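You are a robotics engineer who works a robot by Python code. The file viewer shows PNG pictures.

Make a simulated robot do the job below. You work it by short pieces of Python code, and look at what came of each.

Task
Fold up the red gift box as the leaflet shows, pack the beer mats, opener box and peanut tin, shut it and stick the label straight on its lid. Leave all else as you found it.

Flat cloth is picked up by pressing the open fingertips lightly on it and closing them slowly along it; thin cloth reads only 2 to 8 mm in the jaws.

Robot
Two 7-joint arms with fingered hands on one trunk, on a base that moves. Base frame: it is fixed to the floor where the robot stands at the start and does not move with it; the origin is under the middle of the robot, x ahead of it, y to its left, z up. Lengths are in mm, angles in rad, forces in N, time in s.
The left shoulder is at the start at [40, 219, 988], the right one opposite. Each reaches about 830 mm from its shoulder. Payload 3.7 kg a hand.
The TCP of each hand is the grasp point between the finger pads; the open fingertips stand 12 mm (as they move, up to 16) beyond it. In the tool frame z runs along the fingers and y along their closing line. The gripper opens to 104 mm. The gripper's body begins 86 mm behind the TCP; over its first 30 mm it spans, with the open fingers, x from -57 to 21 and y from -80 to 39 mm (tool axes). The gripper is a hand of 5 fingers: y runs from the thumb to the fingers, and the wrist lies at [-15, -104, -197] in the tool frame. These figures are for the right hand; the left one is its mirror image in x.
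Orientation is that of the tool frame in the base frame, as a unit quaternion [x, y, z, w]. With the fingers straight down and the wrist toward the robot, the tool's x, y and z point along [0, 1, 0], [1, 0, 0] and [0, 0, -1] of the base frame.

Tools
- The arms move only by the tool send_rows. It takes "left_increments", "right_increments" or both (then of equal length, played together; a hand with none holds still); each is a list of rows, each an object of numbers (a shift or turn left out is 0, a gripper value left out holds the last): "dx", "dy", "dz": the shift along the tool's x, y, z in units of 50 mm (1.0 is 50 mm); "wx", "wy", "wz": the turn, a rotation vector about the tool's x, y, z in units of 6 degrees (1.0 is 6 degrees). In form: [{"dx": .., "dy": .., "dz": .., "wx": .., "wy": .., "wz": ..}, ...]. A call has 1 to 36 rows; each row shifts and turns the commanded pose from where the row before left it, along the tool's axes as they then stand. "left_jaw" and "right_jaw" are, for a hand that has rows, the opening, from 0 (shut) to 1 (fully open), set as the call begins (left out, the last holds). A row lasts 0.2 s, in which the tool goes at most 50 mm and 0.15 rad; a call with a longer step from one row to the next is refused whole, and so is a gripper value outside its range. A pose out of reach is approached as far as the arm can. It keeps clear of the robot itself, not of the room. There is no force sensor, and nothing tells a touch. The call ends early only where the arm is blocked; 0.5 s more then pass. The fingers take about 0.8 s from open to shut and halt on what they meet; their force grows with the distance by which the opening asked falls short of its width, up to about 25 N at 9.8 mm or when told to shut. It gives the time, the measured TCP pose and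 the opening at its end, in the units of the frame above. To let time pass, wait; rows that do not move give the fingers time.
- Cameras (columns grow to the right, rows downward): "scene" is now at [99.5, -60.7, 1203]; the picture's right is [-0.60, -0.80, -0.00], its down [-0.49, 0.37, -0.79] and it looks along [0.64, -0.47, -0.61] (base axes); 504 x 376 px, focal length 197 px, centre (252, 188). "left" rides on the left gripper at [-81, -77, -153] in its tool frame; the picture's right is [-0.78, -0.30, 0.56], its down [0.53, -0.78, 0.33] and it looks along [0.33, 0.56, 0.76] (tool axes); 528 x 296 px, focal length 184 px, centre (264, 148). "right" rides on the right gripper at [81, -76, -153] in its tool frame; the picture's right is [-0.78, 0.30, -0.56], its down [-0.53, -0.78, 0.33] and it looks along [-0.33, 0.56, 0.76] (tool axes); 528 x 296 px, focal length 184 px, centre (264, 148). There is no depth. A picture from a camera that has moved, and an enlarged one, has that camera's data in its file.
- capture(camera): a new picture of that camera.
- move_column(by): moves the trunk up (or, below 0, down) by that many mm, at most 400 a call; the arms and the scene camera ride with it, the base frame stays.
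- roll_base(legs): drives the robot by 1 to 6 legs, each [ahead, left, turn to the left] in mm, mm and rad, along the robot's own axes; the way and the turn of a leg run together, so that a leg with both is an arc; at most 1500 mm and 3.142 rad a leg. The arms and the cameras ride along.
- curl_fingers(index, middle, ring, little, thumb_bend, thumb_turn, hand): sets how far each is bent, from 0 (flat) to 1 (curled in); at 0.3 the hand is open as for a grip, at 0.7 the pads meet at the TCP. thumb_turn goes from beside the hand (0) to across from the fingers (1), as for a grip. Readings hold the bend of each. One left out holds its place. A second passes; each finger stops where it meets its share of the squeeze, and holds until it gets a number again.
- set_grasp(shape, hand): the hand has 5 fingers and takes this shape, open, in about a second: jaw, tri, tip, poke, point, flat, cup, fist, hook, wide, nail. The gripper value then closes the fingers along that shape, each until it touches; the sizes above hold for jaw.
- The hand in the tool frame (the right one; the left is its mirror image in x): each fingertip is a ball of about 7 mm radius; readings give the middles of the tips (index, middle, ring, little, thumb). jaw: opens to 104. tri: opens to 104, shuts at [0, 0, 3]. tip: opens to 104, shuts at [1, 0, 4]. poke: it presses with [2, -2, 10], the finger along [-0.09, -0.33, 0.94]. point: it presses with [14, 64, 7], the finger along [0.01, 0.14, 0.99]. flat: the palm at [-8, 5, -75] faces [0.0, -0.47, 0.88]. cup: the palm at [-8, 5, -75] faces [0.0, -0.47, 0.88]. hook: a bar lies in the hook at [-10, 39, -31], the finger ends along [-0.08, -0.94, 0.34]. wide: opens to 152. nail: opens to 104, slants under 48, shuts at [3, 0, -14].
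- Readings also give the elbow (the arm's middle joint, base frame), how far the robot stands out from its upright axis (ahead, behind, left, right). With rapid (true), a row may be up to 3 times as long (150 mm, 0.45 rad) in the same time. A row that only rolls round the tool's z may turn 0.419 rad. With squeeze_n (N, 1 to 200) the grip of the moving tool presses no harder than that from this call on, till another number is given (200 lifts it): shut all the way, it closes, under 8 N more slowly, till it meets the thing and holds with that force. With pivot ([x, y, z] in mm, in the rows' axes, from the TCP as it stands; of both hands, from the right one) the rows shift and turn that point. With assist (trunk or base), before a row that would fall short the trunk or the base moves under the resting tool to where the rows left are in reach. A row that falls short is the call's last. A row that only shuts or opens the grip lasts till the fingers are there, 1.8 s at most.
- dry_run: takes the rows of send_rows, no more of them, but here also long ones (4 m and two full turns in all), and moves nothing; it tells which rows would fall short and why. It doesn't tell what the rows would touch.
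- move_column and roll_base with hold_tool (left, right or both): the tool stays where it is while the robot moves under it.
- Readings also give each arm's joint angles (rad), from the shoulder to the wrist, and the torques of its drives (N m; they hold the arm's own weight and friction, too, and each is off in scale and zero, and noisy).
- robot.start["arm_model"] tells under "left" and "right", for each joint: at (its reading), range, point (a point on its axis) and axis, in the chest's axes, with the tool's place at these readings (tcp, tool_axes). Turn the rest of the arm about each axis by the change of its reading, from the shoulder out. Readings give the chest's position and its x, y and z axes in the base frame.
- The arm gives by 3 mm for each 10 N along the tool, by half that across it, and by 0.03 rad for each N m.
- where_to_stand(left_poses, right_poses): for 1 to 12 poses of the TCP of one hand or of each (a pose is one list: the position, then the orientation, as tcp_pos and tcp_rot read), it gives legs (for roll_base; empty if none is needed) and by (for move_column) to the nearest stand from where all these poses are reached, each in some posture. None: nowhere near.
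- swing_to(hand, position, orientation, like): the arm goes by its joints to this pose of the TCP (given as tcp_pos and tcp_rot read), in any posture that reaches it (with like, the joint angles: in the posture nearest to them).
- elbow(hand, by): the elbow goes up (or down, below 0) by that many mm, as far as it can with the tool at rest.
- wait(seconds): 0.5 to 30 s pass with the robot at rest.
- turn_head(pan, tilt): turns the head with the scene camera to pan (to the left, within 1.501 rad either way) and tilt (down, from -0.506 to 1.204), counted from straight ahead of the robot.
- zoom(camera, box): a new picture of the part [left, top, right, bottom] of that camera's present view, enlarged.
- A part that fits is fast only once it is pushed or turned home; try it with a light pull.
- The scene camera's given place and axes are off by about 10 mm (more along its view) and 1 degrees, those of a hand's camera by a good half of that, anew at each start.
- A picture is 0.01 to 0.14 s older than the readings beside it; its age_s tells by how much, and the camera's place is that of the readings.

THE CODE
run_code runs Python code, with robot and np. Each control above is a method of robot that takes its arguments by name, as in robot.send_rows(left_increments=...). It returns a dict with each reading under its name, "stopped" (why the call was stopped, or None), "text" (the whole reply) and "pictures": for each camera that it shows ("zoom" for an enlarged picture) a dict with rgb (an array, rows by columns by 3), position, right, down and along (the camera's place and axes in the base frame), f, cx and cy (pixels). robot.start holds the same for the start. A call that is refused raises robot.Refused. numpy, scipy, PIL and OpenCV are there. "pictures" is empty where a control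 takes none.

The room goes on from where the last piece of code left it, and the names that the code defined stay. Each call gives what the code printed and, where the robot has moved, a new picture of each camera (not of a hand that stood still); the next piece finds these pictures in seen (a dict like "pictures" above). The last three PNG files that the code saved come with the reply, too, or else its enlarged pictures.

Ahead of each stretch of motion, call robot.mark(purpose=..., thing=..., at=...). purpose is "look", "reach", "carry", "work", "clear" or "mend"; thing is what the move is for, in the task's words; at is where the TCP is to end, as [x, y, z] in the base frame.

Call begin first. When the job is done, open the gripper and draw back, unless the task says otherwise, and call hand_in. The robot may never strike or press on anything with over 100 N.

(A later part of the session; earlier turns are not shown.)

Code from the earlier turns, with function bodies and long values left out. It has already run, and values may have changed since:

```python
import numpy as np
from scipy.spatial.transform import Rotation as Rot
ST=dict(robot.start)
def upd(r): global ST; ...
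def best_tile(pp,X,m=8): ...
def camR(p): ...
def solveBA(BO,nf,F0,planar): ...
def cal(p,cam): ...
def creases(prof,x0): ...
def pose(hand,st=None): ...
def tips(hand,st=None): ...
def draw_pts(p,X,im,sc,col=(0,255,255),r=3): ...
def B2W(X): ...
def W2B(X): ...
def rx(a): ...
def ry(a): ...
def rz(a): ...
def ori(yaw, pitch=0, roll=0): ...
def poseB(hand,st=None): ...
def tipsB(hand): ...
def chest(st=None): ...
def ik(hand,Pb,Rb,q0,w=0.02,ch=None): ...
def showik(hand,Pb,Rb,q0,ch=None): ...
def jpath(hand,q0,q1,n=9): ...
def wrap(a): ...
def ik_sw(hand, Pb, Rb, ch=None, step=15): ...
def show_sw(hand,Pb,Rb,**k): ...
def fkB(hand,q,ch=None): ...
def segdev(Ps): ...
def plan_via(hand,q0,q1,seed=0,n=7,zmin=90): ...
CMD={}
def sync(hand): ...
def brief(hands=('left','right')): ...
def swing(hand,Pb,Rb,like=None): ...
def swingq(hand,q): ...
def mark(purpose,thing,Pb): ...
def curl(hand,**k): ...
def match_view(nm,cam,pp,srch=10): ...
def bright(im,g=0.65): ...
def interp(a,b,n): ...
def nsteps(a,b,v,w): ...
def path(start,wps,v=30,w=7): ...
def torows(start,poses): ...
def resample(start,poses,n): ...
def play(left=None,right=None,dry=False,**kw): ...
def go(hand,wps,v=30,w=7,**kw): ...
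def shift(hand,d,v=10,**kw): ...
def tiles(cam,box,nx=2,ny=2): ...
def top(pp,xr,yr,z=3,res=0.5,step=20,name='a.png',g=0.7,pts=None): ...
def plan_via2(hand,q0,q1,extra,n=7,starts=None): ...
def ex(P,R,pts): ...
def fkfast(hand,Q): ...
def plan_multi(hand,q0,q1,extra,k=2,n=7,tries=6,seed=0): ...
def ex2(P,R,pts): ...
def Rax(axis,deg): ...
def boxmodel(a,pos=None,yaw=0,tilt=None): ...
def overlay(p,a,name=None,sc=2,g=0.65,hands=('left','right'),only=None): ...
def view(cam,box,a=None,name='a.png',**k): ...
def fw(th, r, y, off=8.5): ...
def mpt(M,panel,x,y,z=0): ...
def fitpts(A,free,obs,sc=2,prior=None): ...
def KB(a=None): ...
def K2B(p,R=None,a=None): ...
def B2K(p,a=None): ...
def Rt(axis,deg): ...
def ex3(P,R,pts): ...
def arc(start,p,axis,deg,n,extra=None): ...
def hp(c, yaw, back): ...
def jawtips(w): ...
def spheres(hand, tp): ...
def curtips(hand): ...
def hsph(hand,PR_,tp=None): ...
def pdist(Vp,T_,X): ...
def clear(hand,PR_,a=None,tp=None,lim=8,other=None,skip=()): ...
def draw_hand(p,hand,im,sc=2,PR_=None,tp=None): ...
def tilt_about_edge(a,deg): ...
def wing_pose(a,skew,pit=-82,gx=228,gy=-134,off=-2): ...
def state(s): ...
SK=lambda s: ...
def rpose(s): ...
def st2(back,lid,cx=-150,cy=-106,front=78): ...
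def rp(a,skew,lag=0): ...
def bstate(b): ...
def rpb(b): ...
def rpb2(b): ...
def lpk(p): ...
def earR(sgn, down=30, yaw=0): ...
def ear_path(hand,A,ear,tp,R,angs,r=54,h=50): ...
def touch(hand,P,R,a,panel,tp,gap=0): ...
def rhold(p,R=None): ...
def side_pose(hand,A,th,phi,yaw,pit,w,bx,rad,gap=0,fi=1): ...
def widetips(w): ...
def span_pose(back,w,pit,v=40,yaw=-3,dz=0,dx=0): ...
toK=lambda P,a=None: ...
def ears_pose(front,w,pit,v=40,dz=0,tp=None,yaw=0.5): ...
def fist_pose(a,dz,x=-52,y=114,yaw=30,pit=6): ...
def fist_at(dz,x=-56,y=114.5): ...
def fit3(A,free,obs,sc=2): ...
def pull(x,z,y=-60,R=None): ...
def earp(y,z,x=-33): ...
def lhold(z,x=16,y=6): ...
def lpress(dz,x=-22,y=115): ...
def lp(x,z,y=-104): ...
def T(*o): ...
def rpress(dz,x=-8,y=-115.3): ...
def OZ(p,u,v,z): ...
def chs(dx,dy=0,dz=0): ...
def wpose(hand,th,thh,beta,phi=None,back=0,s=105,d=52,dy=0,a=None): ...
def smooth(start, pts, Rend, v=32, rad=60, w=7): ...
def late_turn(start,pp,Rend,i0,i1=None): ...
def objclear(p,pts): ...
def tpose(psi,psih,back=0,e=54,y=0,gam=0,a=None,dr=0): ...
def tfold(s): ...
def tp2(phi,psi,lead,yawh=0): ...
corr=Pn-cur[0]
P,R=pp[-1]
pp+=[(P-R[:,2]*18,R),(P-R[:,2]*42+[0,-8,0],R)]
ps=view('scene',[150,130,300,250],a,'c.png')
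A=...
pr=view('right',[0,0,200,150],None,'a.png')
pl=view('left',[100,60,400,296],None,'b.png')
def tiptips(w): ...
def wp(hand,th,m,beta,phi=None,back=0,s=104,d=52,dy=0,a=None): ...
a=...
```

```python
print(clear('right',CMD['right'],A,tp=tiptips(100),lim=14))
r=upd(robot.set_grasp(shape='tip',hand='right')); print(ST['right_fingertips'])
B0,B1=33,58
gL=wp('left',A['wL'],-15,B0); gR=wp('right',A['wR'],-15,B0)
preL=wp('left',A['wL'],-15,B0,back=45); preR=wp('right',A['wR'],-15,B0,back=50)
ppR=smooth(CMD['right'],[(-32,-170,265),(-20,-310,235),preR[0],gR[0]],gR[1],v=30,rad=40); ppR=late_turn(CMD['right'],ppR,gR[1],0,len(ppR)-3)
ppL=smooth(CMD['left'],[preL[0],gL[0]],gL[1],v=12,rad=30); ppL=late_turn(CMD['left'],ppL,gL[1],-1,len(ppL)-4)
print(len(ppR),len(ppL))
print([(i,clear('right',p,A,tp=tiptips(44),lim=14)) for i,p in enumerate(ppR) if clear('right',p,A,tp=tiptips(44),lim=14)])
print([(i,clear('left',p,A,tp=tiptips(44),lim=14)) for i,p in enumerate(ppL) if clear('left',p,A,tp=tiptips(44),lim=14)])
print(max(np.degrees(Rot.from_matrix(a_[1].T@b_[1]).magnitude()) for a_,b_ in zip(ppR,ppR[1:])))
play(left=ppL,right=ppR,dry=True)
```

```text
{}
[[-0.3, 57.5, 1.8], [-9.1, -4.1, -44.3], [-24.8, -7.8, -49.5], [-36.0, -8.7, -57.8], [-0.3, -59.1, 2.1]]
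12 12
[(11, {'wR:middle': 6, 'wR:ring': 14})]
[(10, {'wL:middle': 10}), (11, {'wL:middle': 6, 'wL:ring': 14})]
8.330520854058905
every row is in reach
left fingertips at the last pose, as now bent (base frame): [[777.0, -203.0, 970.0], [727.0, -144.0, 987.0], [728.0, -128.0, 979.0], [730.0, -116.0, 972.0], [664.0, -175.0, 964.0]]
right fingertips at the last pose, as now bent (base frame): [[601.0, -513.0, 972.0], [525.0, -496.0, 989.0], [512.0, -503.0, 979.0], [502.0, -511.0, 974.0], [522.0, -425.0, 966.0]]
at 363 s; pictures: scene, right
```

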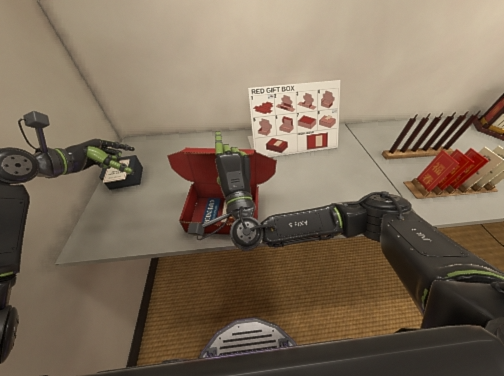

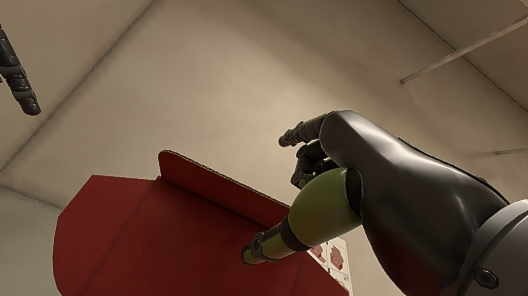

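```python
DW=53; M0=-10
gL=wp('left',A['wL'],M0,B0,d=DW); gR=wp('right',A['wR'],M0,B0,d=DW)
preL=wp('left',A['wL'],M0,B0,back=45,d=DW); preR=wp('right',A['wR'],M0,B0,back=50,d=DW)
ppR=smooth(CMD['right'],[(-32,-170,265),(-20,-310,235),preR[0],gR[0]],gR[1],v=25,rad=40); ppR=late_turn(CMD['right'],ppR,gR[1],0,len(ppR)-3)
ppL=smooth(CMD['left'],[preL[0],gL[0]],gL[1],v=12,rad=30); ppL=late_turn(CMD['left'],ppL,gL[1],-1,len(ppL)-4)
mark('reach','wings of the red gift box lid',gR[0])
r=play(left=ppL,right=ppR,left_jaw=0.42,right_jaw=0.42); brief()
pl=view('left',[164,60,528,296],A,'b.png')
ps=view('scene',[140,130,310,250],A,'c.png')
pr=view('right',[0,60,364,296],A,'a.png')
```

```text
left tcp [112.2  52.6 188.7] dev [-0.1  1.7  1.2] 0.4deg elbow [-280.   220.3  198.8] w 43.4 bend [0.53, 0.93, 0.95, 0.96, 0.54, 1.0]
   q [0.66, 0.49, -0.16, 1.33, 1.3, -1.11, 0.38] tq [13.11, 5.78, 4.35, 5.74, 0.58, 0.78, 0.11]
   tips [[142.0, 51.0, 186.4], [106.4, 96.5, 206.9], [103.4, 111.9, 199.7], [101.9, 123.7, 192.8], [82.8, 48.3, 187.4]]
right tcp [  52.6 -271.   189.4] dev [-1.9  1.2  1.5] 0.1deg elbow [-298.4 -613.3  310.4] w 42.2 bend [0.53, 0.93, 0.95, 0.96, 0.54, 1.0]
   q [1.03, 0.95, -1.31, 1.95, 0.35, -0.67, 2.21] tq [10.98, 3.05, 6.86, 1.9, -0.57, 0.4, -0.01]
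   tips [[79.4, -279.7, 187.2], [30.2, -309.6, 208.6], [21.2, -321.9, 199.9], [15.3, -332.8, 192.8], [25.8, -255.7, 188.1]]
at 367 s; pictures: scene, right, left, b.png, c.png, a.png
```

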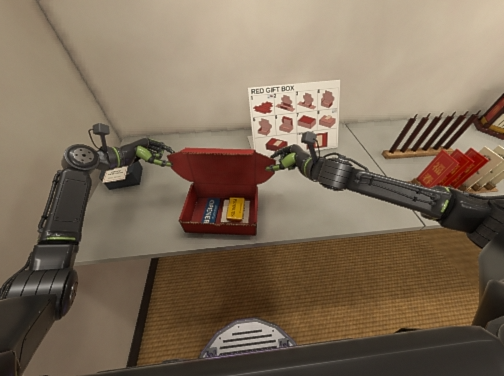

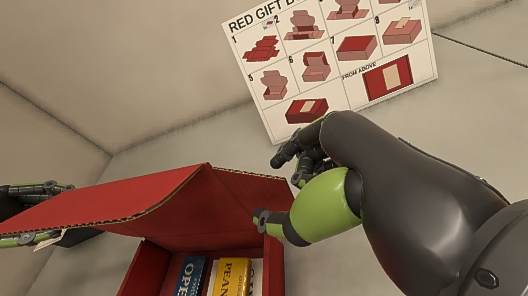

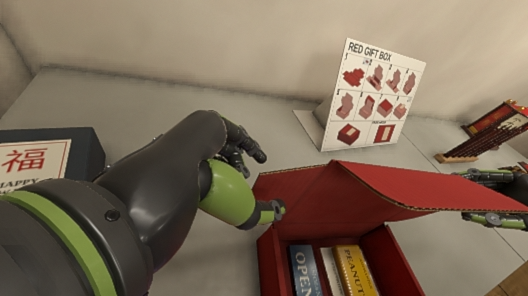

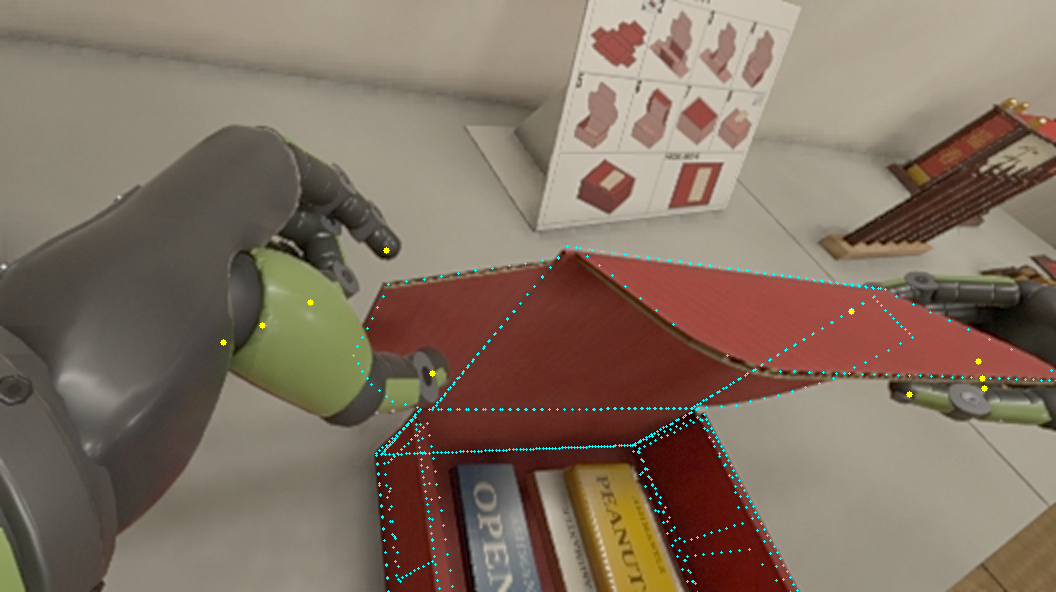

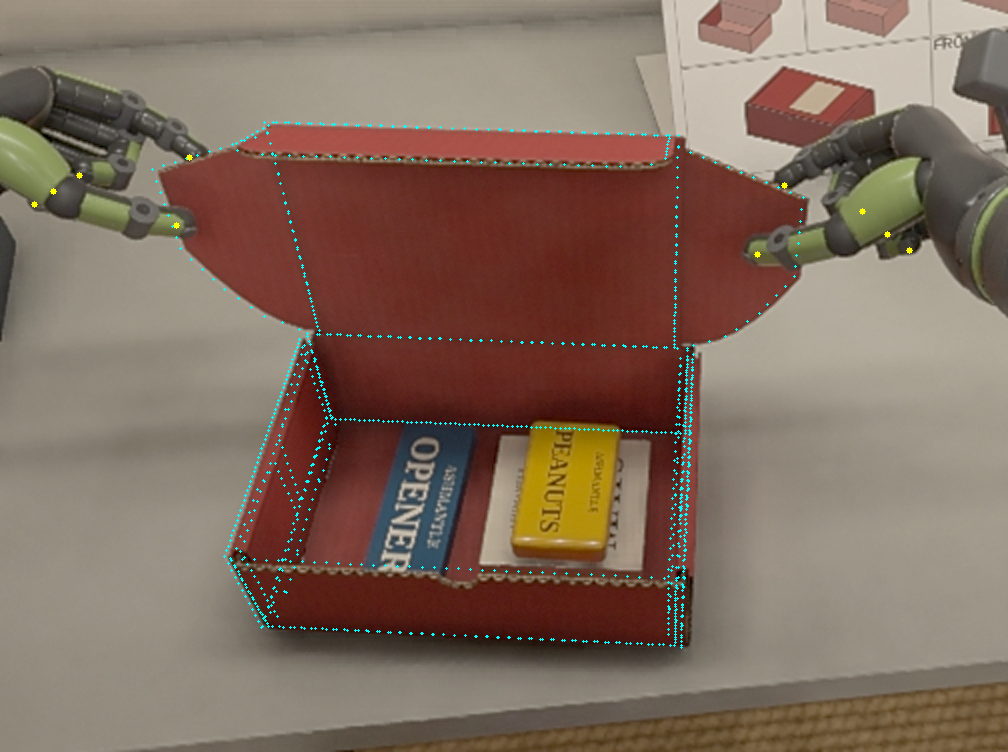

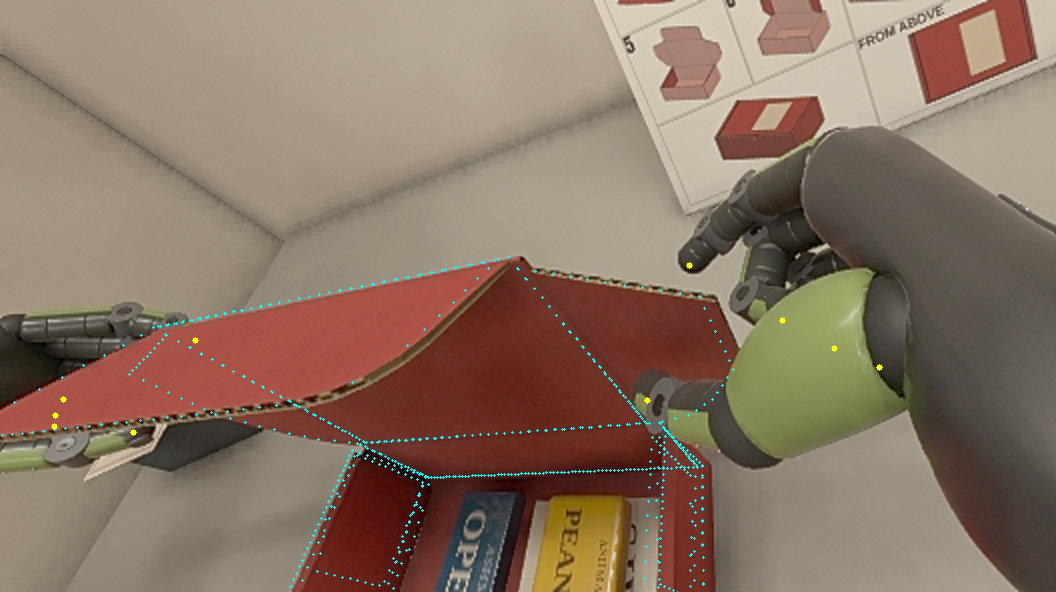

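```python
offs={'left':np.array([0,-1.7,-1.2]),'right':np.array([1.5,-1.2,-1.5])}
r=play(left=[(gL[0]+offs['left'],gL[1])]*2,right=[(gR[0]+offs['right'],gR[1])]*2,left_jaw=0,right_jaw=0,squeeze_n=16); brief()
def wrow(h,th,dy,be=None,phi=None):
    m=M0+(28-M0)*np.clip((th-5)/89,0,1); P,R=wp(h,th,m,B0 if be is None else be,phi,d=DW,dy=dy); return P+offs[h],R
TH=[(10,3),(19,5),(28,6),(38,6),(48,5.5),(58,5.5),(68,5.5),(77,5.5),(86,6),(93,6)]
fl={h:[wrow(h,t,dy) for t,dy in TH] for h in ('left','right')}
cl={h:[wrow(h,93,6,B0+(B1-B0)*s,A['lid']+(45-A['lid'])*s) for s in np.linspace(0,1,9)[1:]] for h in ('left','right')}
play(left=fl['left']+cl['left'],right=fl['right']+cl['right'],dry=True)
```

```text
left tcp [110.9  50.2 186.6] dev [-1.3  1.1  0.3] 0.4deg elbow [-280.   220.3  198.8] w 25.0 bend [0.59, 0.93, 0.95, 0.96, 0.61, 1.0]
   q [0.66, 0.49, -0.17, 1.33, 1.29, -1.11, 0.38] tq [13.21, 4.42, 4.0, 5.67, 0.56, 0.94, 0.17]
   tips [[131.2, 48.1, 184.0], [105.1, 94.1, 204.8], [102.1, 109.5, 197.6], [100.6, 121.3, 190.7], [90.6, 47.5, 185.0]]
right tcp [  53.6 -271.4  187.9] dev [-2.4  2.   1.5] 0.1deg elbow [-298.4 -613.3  310.4] w 21.9 bend [0.6, 0.93, 0.95, 0.96, 0.61, 1.0]
   q [1.03, 0.95, -1.31, 1.94, 0.34, -0.67, 2.21] tq [11.03, 2.87, 6.59, 1.93, -0.5, 0.48, -0.03]
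   tips [[71.7, -276.2, 185.8], [31.2, -310.0, 207.1], [22.2, -322.3, 198.4], [16.3, -333.2, 191.3], [36.3, -260.7, 185.7]]
every row is in reach
left fingertips at the last pose, as now bent (base frame): [[603.0, -180.0, 902.0], [556.0, -151.0, 909.0], [545.0, -144.0, 898.0], [538.0, -138.0, 888.0], [576.0, -199.0, 908.0]]
right fingertips at the last pose, as now bent (base frame): [[495.0, -378.0, 904.0], [445.0, -356.0, 911.0], [434.0, -350.0, 899.0], [424.0, -346.0, 888.0], [496.0, -346.0, 909.0]]
at 368 s; pictures: scene, right, left
```

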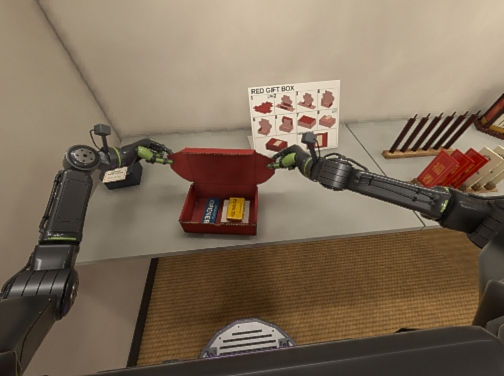

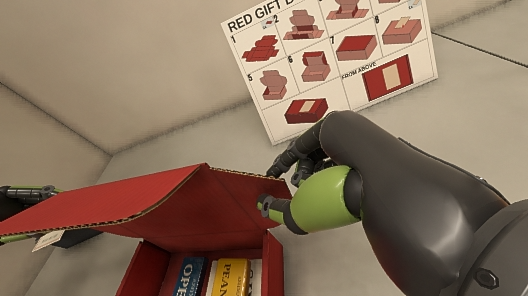

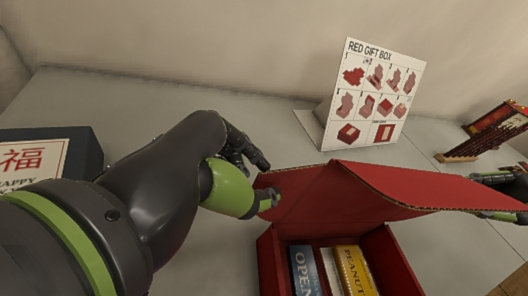

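```python
r=play(left=[CMD['left']],right=[CMD['right']]); brief()
for h,k,sg in (('left','wL',1),('right','wR',-1)):
    Rw,tw=boxmodel(A)[k][1]; print(h,((tipsB(h)[[0,4]]-tw)@Rw-[153,sg*108.5,0]).round(1).tolist())
if max(ST['left_width'],ST['right_width'])<6:
    mark('work','wings of the red gift box lid',fl['right'][-1][0])
    r=play(left=fl['left'][:6],right=fl['right'][:6]); brief()
a=dict(A,wL=58,wR=58)
pl=view('left',[164,60,528,296],a,'b.png')
ps=view('scene',[140,130,310,250],a,'c.png')
pr=view('right',[0,60,364,296],a,'a.png')
```

```text
left tcp [110.7  49.6 186.5] dev [-1.6  0.5  0.2] 0.3deg elbow [-279.2  216.3  199.7] w 0.2 bend [0.7, 0.97, 0.99, 1.0, 0.7, 1.0]
   q [0.65, 0.49, -0.17, 1.33, 1.29, -1.11, 0.38] tq [13.24, 6.13, 4.9, 5.61, 0.32, 1.22, 0.13]
   tips [[117.4, 45.9, 184.8], [105.2, 99.1, 208.8], [101.9, 113.7, 200.1], [100.1, 125.1, 194.3], [106.0, 47.1, 185.9]]
right tcp [  53.9 -272.2  187.9] dev [-2.1  1.2  1.5] 0.1deg elbow [-296.1 -614.3  312. ] w 0.0 bend [0.69, 0.98, 1.0, 1.0, 0.7, 1.0]
   q [1.03, 0.95, -1.31, 1.94, 0.35, -0.67, 2.21] tq [11.77, 4.15, 6.93, 1.54, -0.59, 0.35, -0.08]
   tips [[59.9, -270.1, 186.7], [29.1, -316.1, 211.4], [20.3, -329.2, 201.5], [15.2, -337.4, 195.7], [46.8, -266.4, 186.3]]
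left [[103.8, 51.6, -5.3], [103.7, 51.4, 6.2]]
right [[105.1, -52.3, -4.1], [103.5, -52.4, 9.3]]
left tcp [ 63.5  29.6 192.5] dev [-0.7  3.9  2. ] 0.6deg elbow [-335.   192.3  146.2] w 0.2 bend [0.68, 1.0, 1.0, 1.0, 0.7, 1.0]
   q [0.4, 0.39, -0.19, 1.96, 0.4, -1.29, 1.46] tq [10.12, 0.69, 2.53, 6.34, 0.97, 1.74, 0.19]
   tips [[72.2, 31.2, 190.6], [33.3, 72.4, 220.0], [20.2, 82.5, 212.0], [11.2, 88.5, 205.7], [61.2, 24.7, 192.6]]
right tcp [  21.4 -239.8  191.7] dev [-0.7 -3.   1.5] 0.7deg elbow [-241.7 -534.7  266.6] w 0.0 bend [0.68, 1.0, 1.0, 1.0, 0.7, 1.0]
   q [1.0, 0.62, -1.26, 2.11, 0.2, -1.6, 2.67] tq [11.21, -2.54, 5.52, 4.37, -0.54, 1.31, -0.07]
   tips [[27.7, -241.8, 189.4], [-21.4, -269.2, 219.4], [-36.4, -274.5, 211.6], [-47.1, -278.2, 204.6], [19.4, -231.5, 191.9]]
at 372 s; pictures: scene, right, left, b.png, c.png, a.png
```

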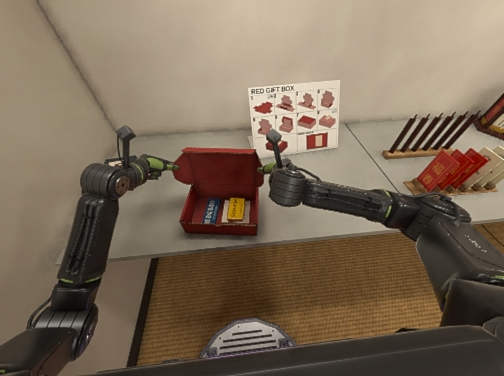

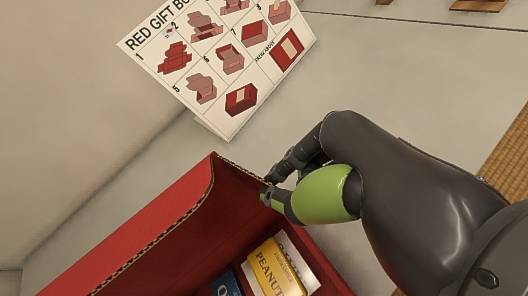

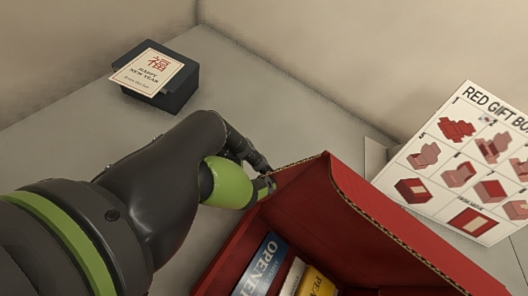

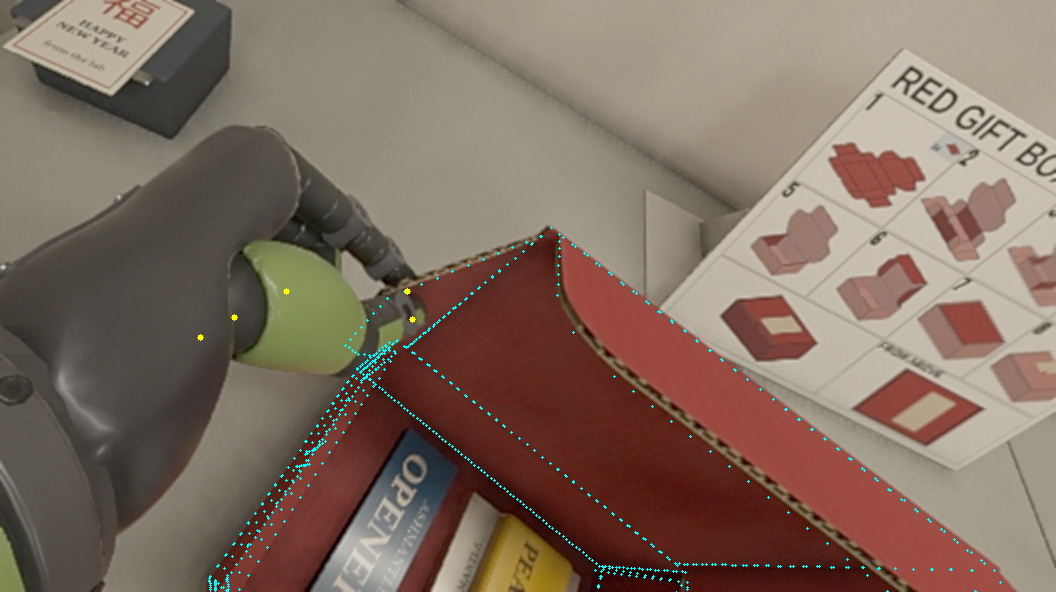

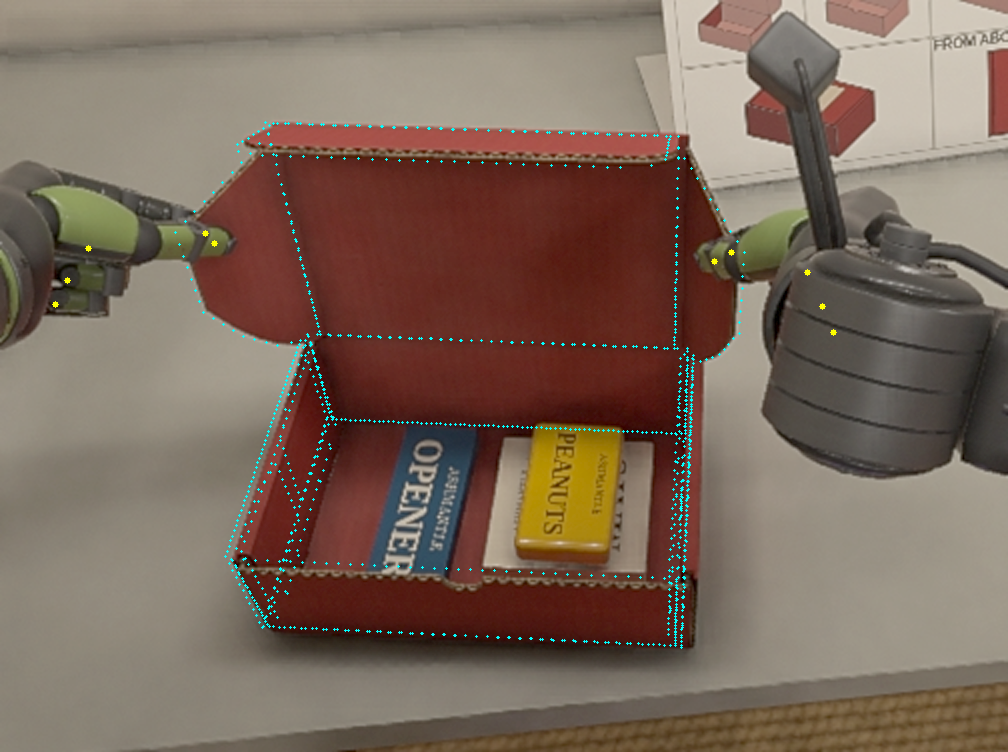

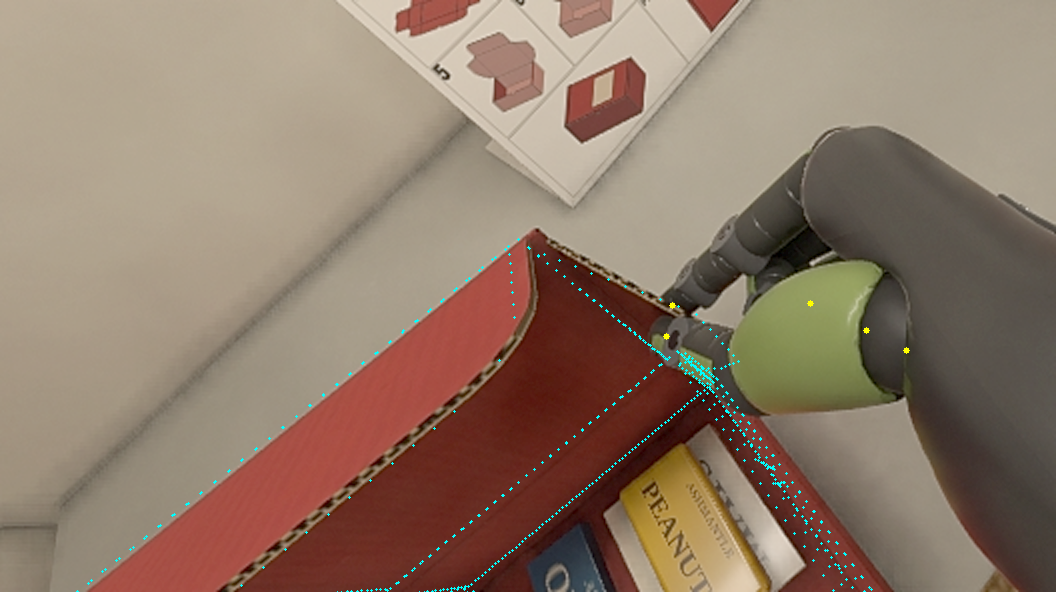

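```python
pld2=view('left',[105,35,205,120],None,'d.png',g=0.9)
A['y']-=2
fl={h:[wrow(h,t,dy) for t,dy in TH] for h in ('left','right')}
r=play(left=fl['left'][6:],right=fl['right'][6:]); brief()
a=dict(A,wL=93,wR=93)
pl=view('left',[164,60,528,296],a,'b.png')
ps=view('scene',[140,130,310,250],a,'c.png')
pr=view('right',[0,60,364,296],a,'a.png')
```

```text
left tcp [ 49.3   3.1 193.3] dev [-1.1  9.6  2.2] 1.5deg elbow [-329.2  131.   127.7] w 0.2 bend [0.68, 1.0, 1.0, 1.0, 0.7, 1.0]
   q [0.41, 0.21, -0.36, 2.06, -0.1, -1.55, 1.92] tq [9.65, -4.98, -0.02, 6.31, 1.97, 2.05, 0.07]
   tips [[56.0, 7.7, 190.4], [4.9, 32.8, 218.8], [-11.4, 35.8, 210.7], [-22.1, 37.1, 204.4], [49.1, -3.5, 193.9]]
right tcp [  17.  -210.4  193.3] dev [-1.8 -4.6  2.5] 1.4deg elbow [-232.  -424.   213.6] w 0.0 bend [0.66, 1.0, 1.0, 1.0, 0.7, 1.0]
   q [0.86, 0.25, -1.1, 1.94, -0.05, -2.02, 2.79] tq [11.66, -6.81, 3.5, 4.84, 0.1, 2.23, -0.19]
   tips [[22.2, -214.8, 190.1], [-34.0, -222.9, 219.8], [-49.9, -221.0, 212.1], [-61.1, -219.4, 205.2], [18.0, -202.0, 194.0]]
at 373 s; pictures: scene, right, left, b.png, c.png, a.png
```

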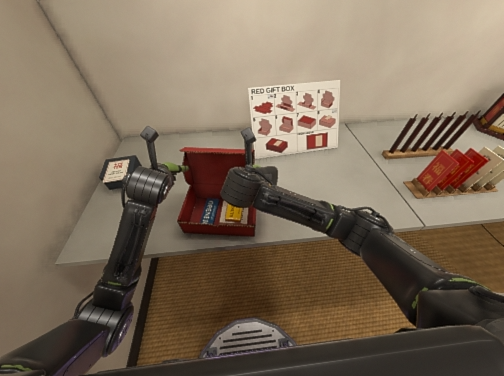

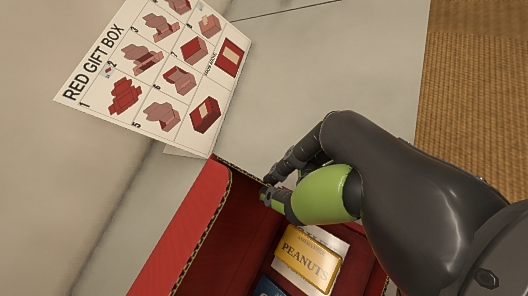

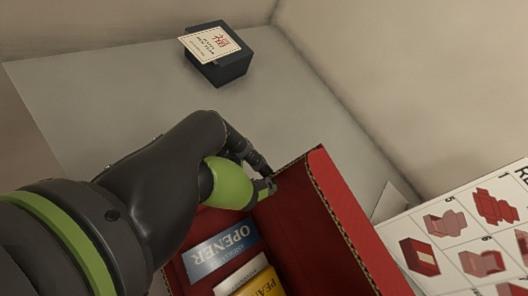

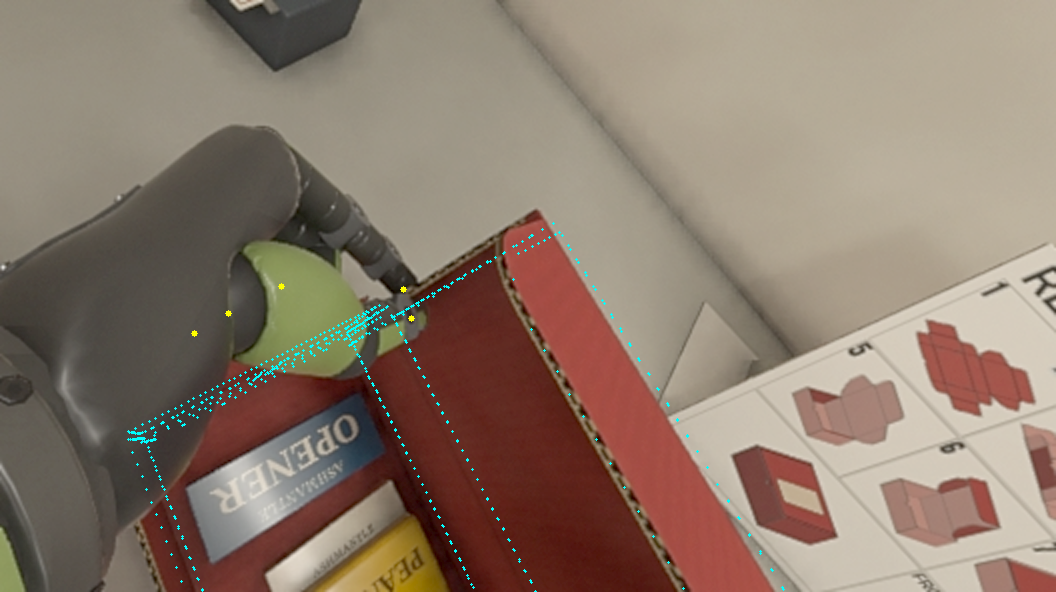

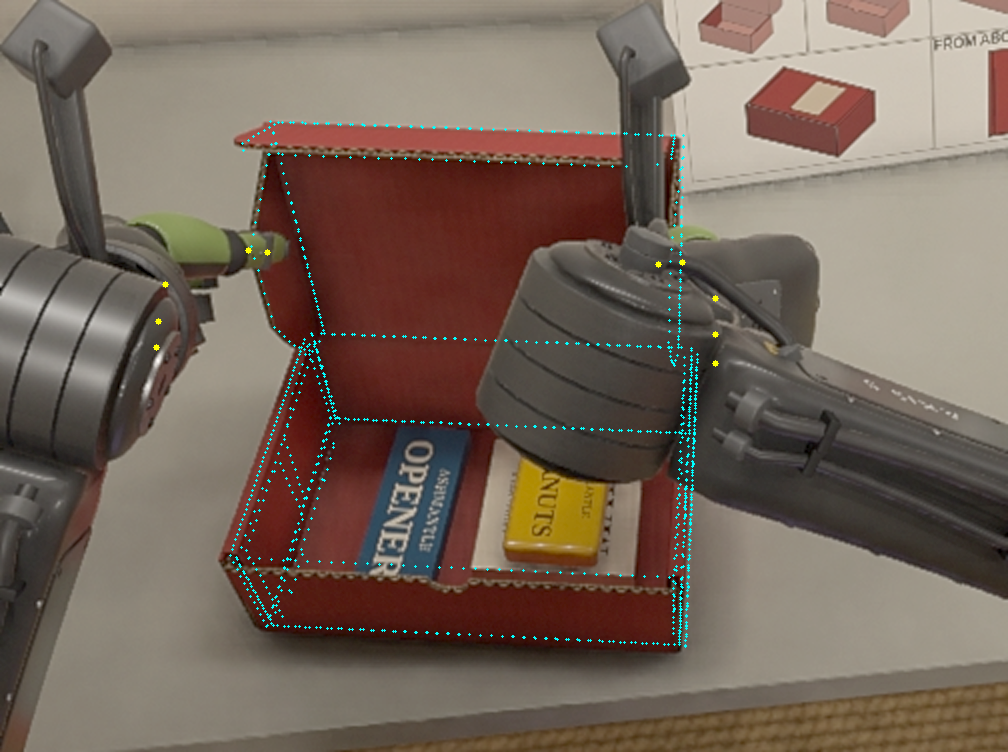

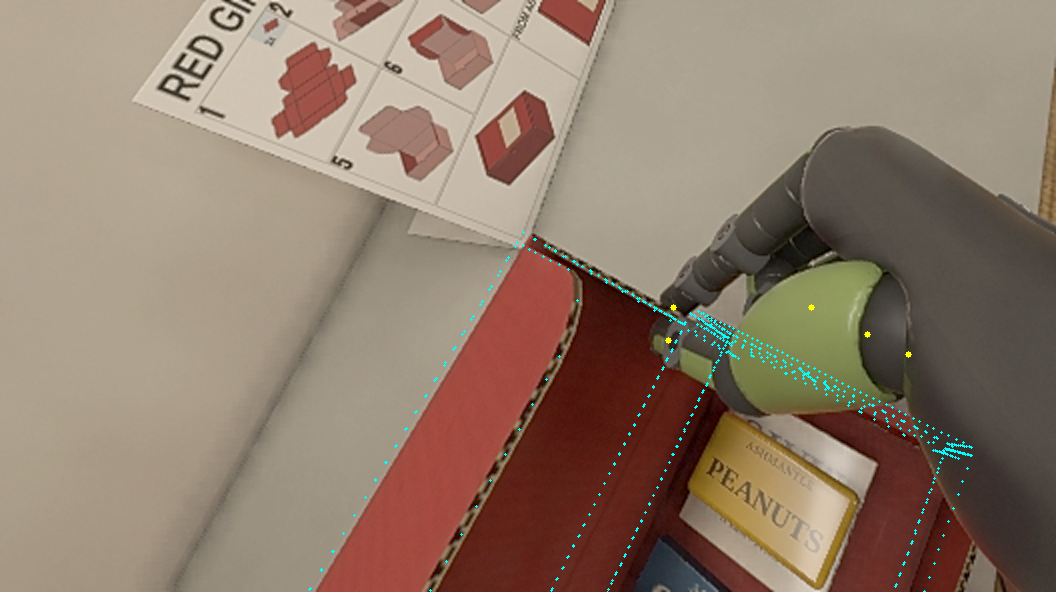

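```python
pld3=view('left',[165,10,265,95],None,'d.png',g=0.9)
def wfit(a0,obs,free=('x','y','yaw','lid','wL','wR')):
    mids={h:tipsB(h)[[0,4]].mean(0) for h in ('left','right')}
    def prior(a,M): return [((mids[h]-M[k][1][1])@M[k][1][0])[2]*1.5 for h,k in (('left','wL'),('right','wR'))]
    return fitpts(a0,list(free),obs,prior=prior)
a1=wfit(dict(A,wL=93,wR=93),[(ps,'front',-152,116.5,222,562),(ps,'front',-152,-116.5,684,590),(ps,'front',-76,-116.5,682,652),(ps,'front',-76,116.5,262,630),(ps,'lid',302,108.5,262,124),(ps,'lid',302,-108.5,677,136),(pl,'lid',302,108.5,537,211),(pr,'lid',302,-108.5,531,236)])
for h,k,sg in (('left','wL',1),('right','wR',-1)):
    Rw,tw=boxmodel(a1)[k][1]; print(h,((tipsB(h)[[0,4]]-tw)@Rw-[153,sg*108.5,0]).round(1).tolist())
ps=view('scene',[165,135,275,245],a1,'c.png')
```

```text
{'x': -5.6, 'y': -94.7, 'yaw': -9.5, 'lid': -2.0, 'wL': 93.8, 'wR': 90.7} res [2.9, 5.6, 5.2, 2.1, 0.8, 2.1, 4.7, 3.5]
left [[104.1, 48.4, -5.9], [107.1, 54.5, 5.9]]
right [[104.2, -45.2, -5.9], [107.3, -52.0, 5.9]]
at 373 s; pictures: d.png, c.png
```

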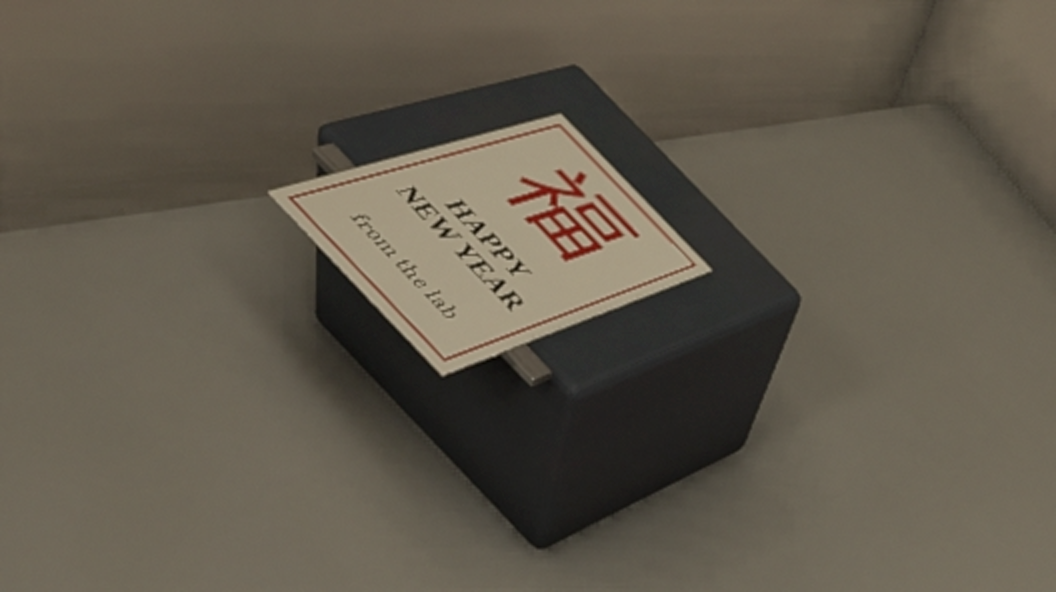

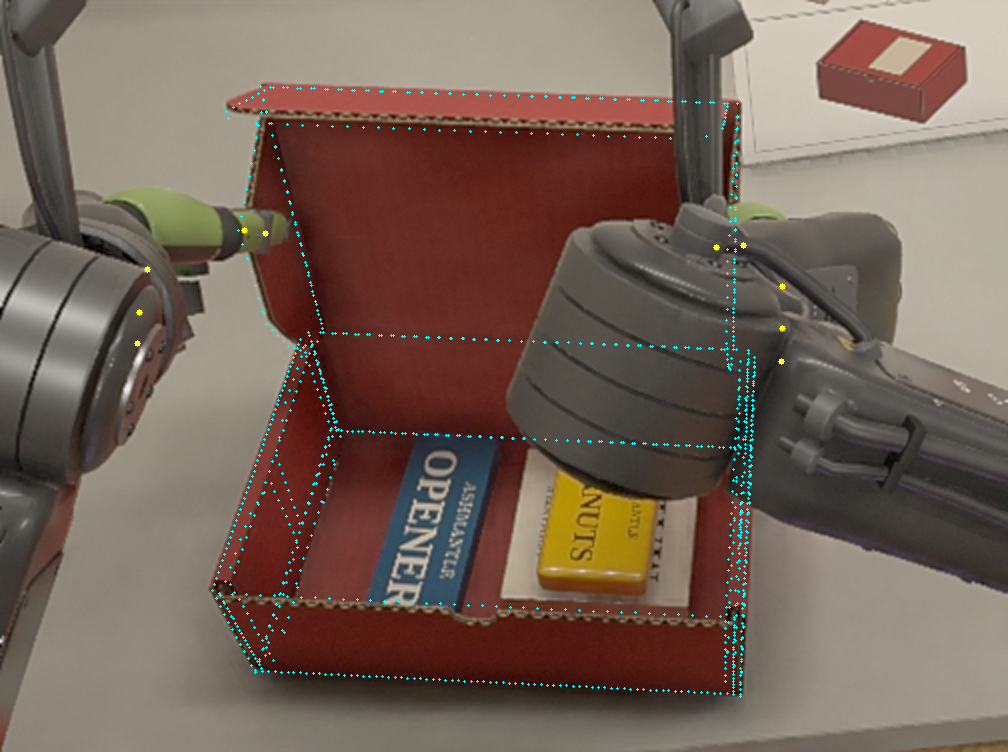

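```python
A=dict(a1,tuck=68)
M=boxmodel(A); Hg=mpt(M,'lid',153,0); ax=-KB(A)[0][:,1]; yk=KB(A)[0][:,1]
S0={h:(CMD[h][0].copy(),CMD[h][1].copy()) for h in ('left','right')}
def lidrow(h,dphi,inw,dz,frac=0.46):
    P,R=S0[h]; pin=poseB0[h]; Q=Rax(ax,dphi); R2=Rax(ax,dphi*frac)@R
    pin2=Hg+Q@(pin-Hg); sg=1 if h=='left' else -1
    return pin2+(P+R[:,2]*3.5-pin)-R2[:,2]*3.5-sg*yk*inw+[0,0,dz],R2
poseB0={h:tipsB(h)[[0,4]].mean(0) for h in ('left','right')}
INW={'left':1.5,'right':3.5}
rows={h:[lidrow(h,d,INW[h]*min(1,(i+1)/2),-min(2,i+1)) for i,d in enumerate((2,7,13,19,24))] for h in ('left','right')}
print(rows['left'][-1][0],rows['right'][-1][0])
mark('work','lid of the red gift box',lidrow('right',46,0,0)[0])
r=play(**rows); brief()
a=dict(A,lid=A['lid']+24)
pl=view('left',[164,60,528,296],a,'b.png')
ps=view('scene',[150,135,290,245],a,'c.png')
pr=view('right',[0,60,364,296],a,'a.png')
```

```text
[  9.   -1.1 162.8] [ -22.  -195.4  163.6]
left tcp [  8.2   6.2 167.9] dev [-0.8  7.4  5.1] 1.8deg elbow [-414.   151.7  106.8] w 0.2 bend [0.68, 1.0, 1.0, 1.0, 0.7, 1.0]
   q [0.12, 0.28, -0.38, 2.19, -0.27, -1.23, 2.06] tq [4.68, -1.27, -0.89, 5.8, 2.07, 1.35, -0.11]
   tips [[15.3, 10.8, 166.2], [-40.3, 36.4, 183.6], [-54.7, 39.2, 172.4], [-64.0, 40.2, 164.1], [6.8, -1.4, 166.2]]
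right tcp [ -24. -199.  169.] dev [-2.  -3.6  5.4] 1.7deg elbow [-278.6 -422.1  164.6] w 0.0 bend [0.66, 1.0, 1.0, 1.0, 0.7, 1.0]
   q [0.65, 0.24, -1.21, 2.0, -0.47, -1.97, 2.83] tq [7.95, -5.6, 1.05, 4.43, 0.91, 2.23, -0.41]
   tips [[-17.1, -203.7, 167.3], [-79.4, -210.7, 184.8], [-93.4, -209.0, 174.1], [-102.9, -207.7, 164.9], [-22.7, -190.7, 168.3]]
at 374 s; pictures: scene, right, left, b.png, c.png, a.png
```

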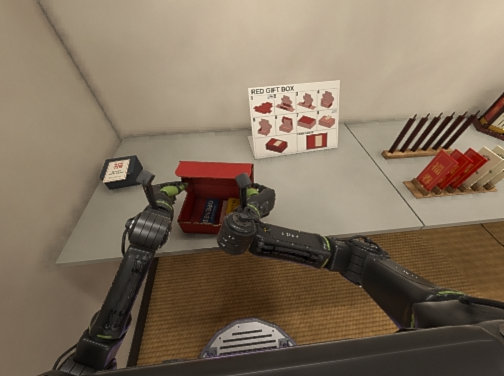

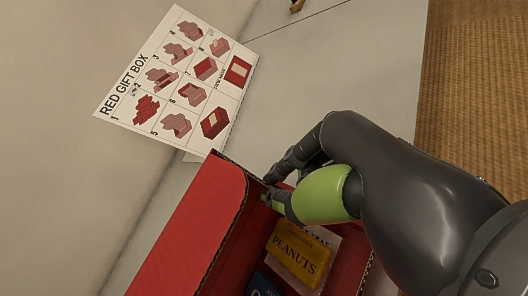

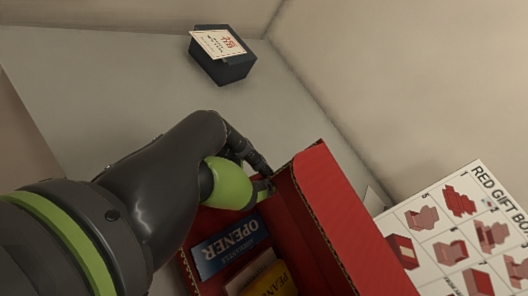

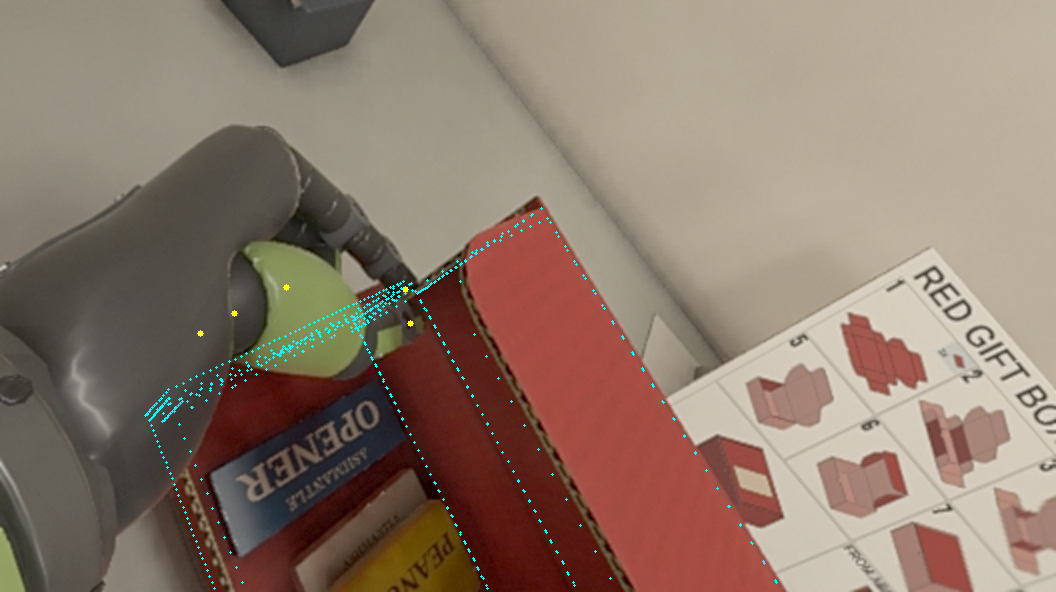

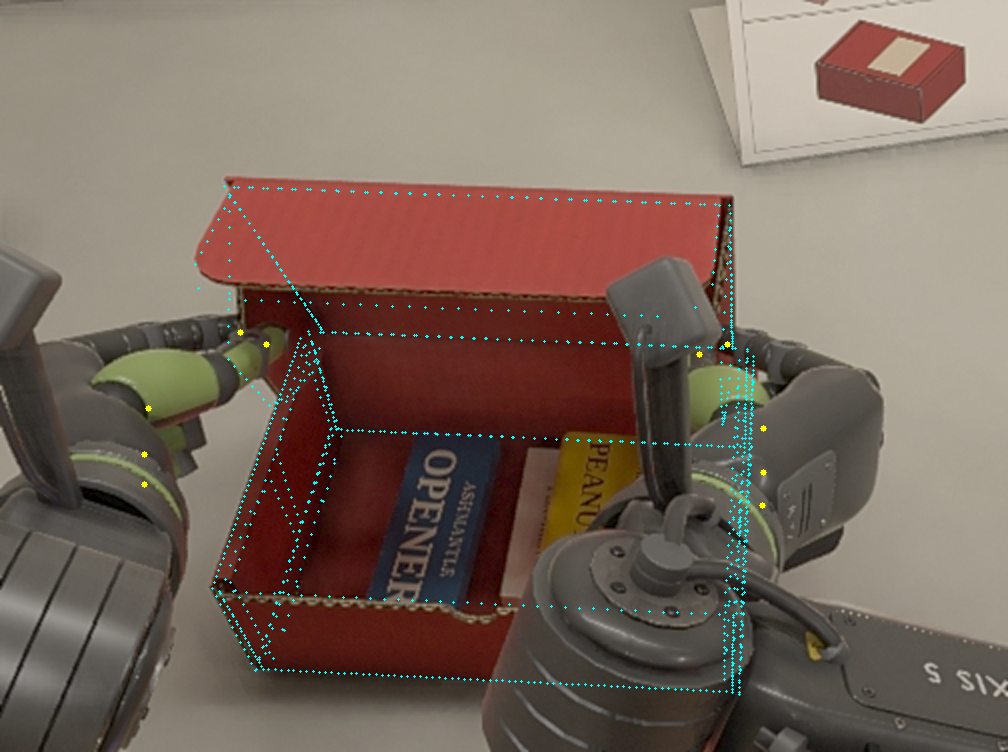

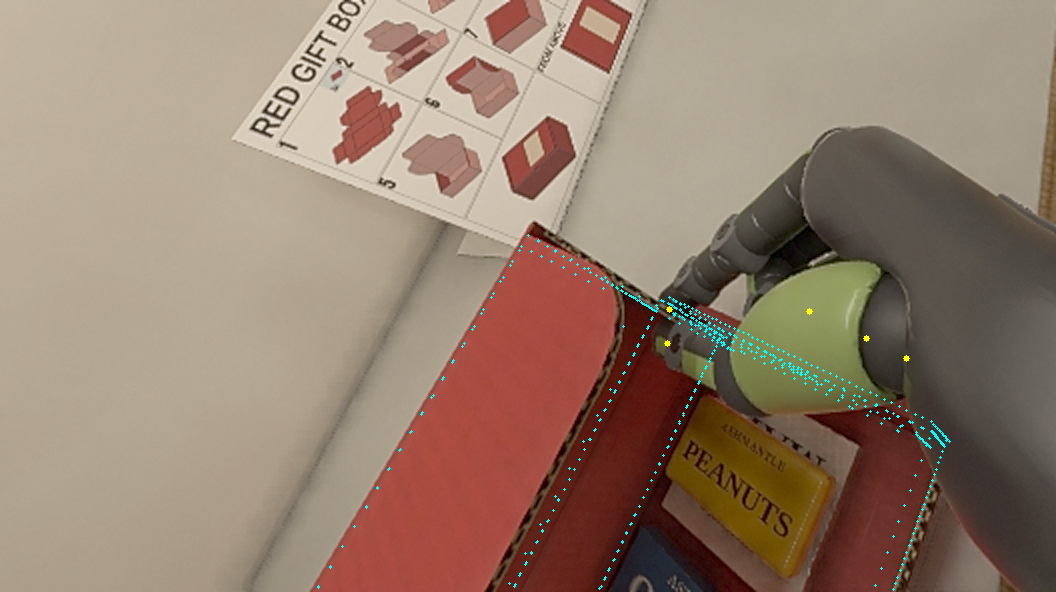

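```python
ds=(30,36,42,48)
rows={h:[lidrow(h,d,INW[h]-min(1.5,i*0.5),-4,frac=0.46-0.015*(i+1)) for i,d in enumerate(ds)] for h in ('left','right')}
ok=True
for h,k in (('left','wL'),('right','wR')):
    P,R=rows[h][-1]; dev=poseB(h)[0]-CMD[h][0]
    c=clear(h,(P+dev,R),dict(A,lid=A['lid']+48,wL=96,wR=96),lim=14,skip=(k,)); print(h,(P+dev).round(),c); ok&=all(v>2 for v in c.values())
if ok:
    r=play(**rows); brief()
a=dict(A,lid=A['lid']+47,wL=96,wR=96)
pl=view('left',[164,60,528,296],a,'b.png')
ps=view('scene',[150,135,290,245],a,'c.png')
pr=view('right',[0,60,364,296],a,'a.png')
```

```text
left [-19.  12. 125.] {'front:little': 9, 'tuck:thumb': 9, 'feL:little': 11, 'sL:little': 8, 'tL:little': 8, 'iL:little': 11}
right [ -52. -196.  127.] {'front:little': 13, 'tuck:thumb': 7, 'sR:little': 11, 'tR:little': 11}
left tcp [-20.4  10.6 125.8] dev [-2.5  5.7  5.8] 1.5deg elbow [-487.   151.1  100. ] w 0.5 bend [0.69, 1.0, 1.0, 1.0, 0.71, 1.0]
   q [-0.13, 0.27, -0.35, 2.14, -0.5, -0.85, 2.23] tq [3.4, -0.41, -0.43, 5.55, 0.72, 1.46, -0.11]
   tips [[-13.5, 14.2, 124.5], [-70.4, 41.3, 133.8], [-83.1, 43.8, 120.7], [-91.1, 44.7, 111.2], [-22.2, 2.9, 126.0]]
right tcp [ -52.3 -194.   127.9] dev [-2.3 -1.8  6.2] 1.7deg elbow [-339.3 -419.9  124. ] w 0.0 bend [0.67, 1.0, 1.0, 1.0, 0.69, 1.0]
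   q [0.42, 0.23, -1.24, 1.93, -0.81, -1.81, 2.9] tq [5.91, -5.16, 0.47, 4.14, 0.63, 1.55, -0.37]
   tips [[-46.4, -198.4, 126.4], [-109.4, -205.4, 136.1], [-122.0, -204.6, 123.0], [-129.8, -202.9, 113.0], [-50.8, -185.7, 127.3]]
at 375 s; pictures: scene, right, left, b.png, c.png, a.png
```

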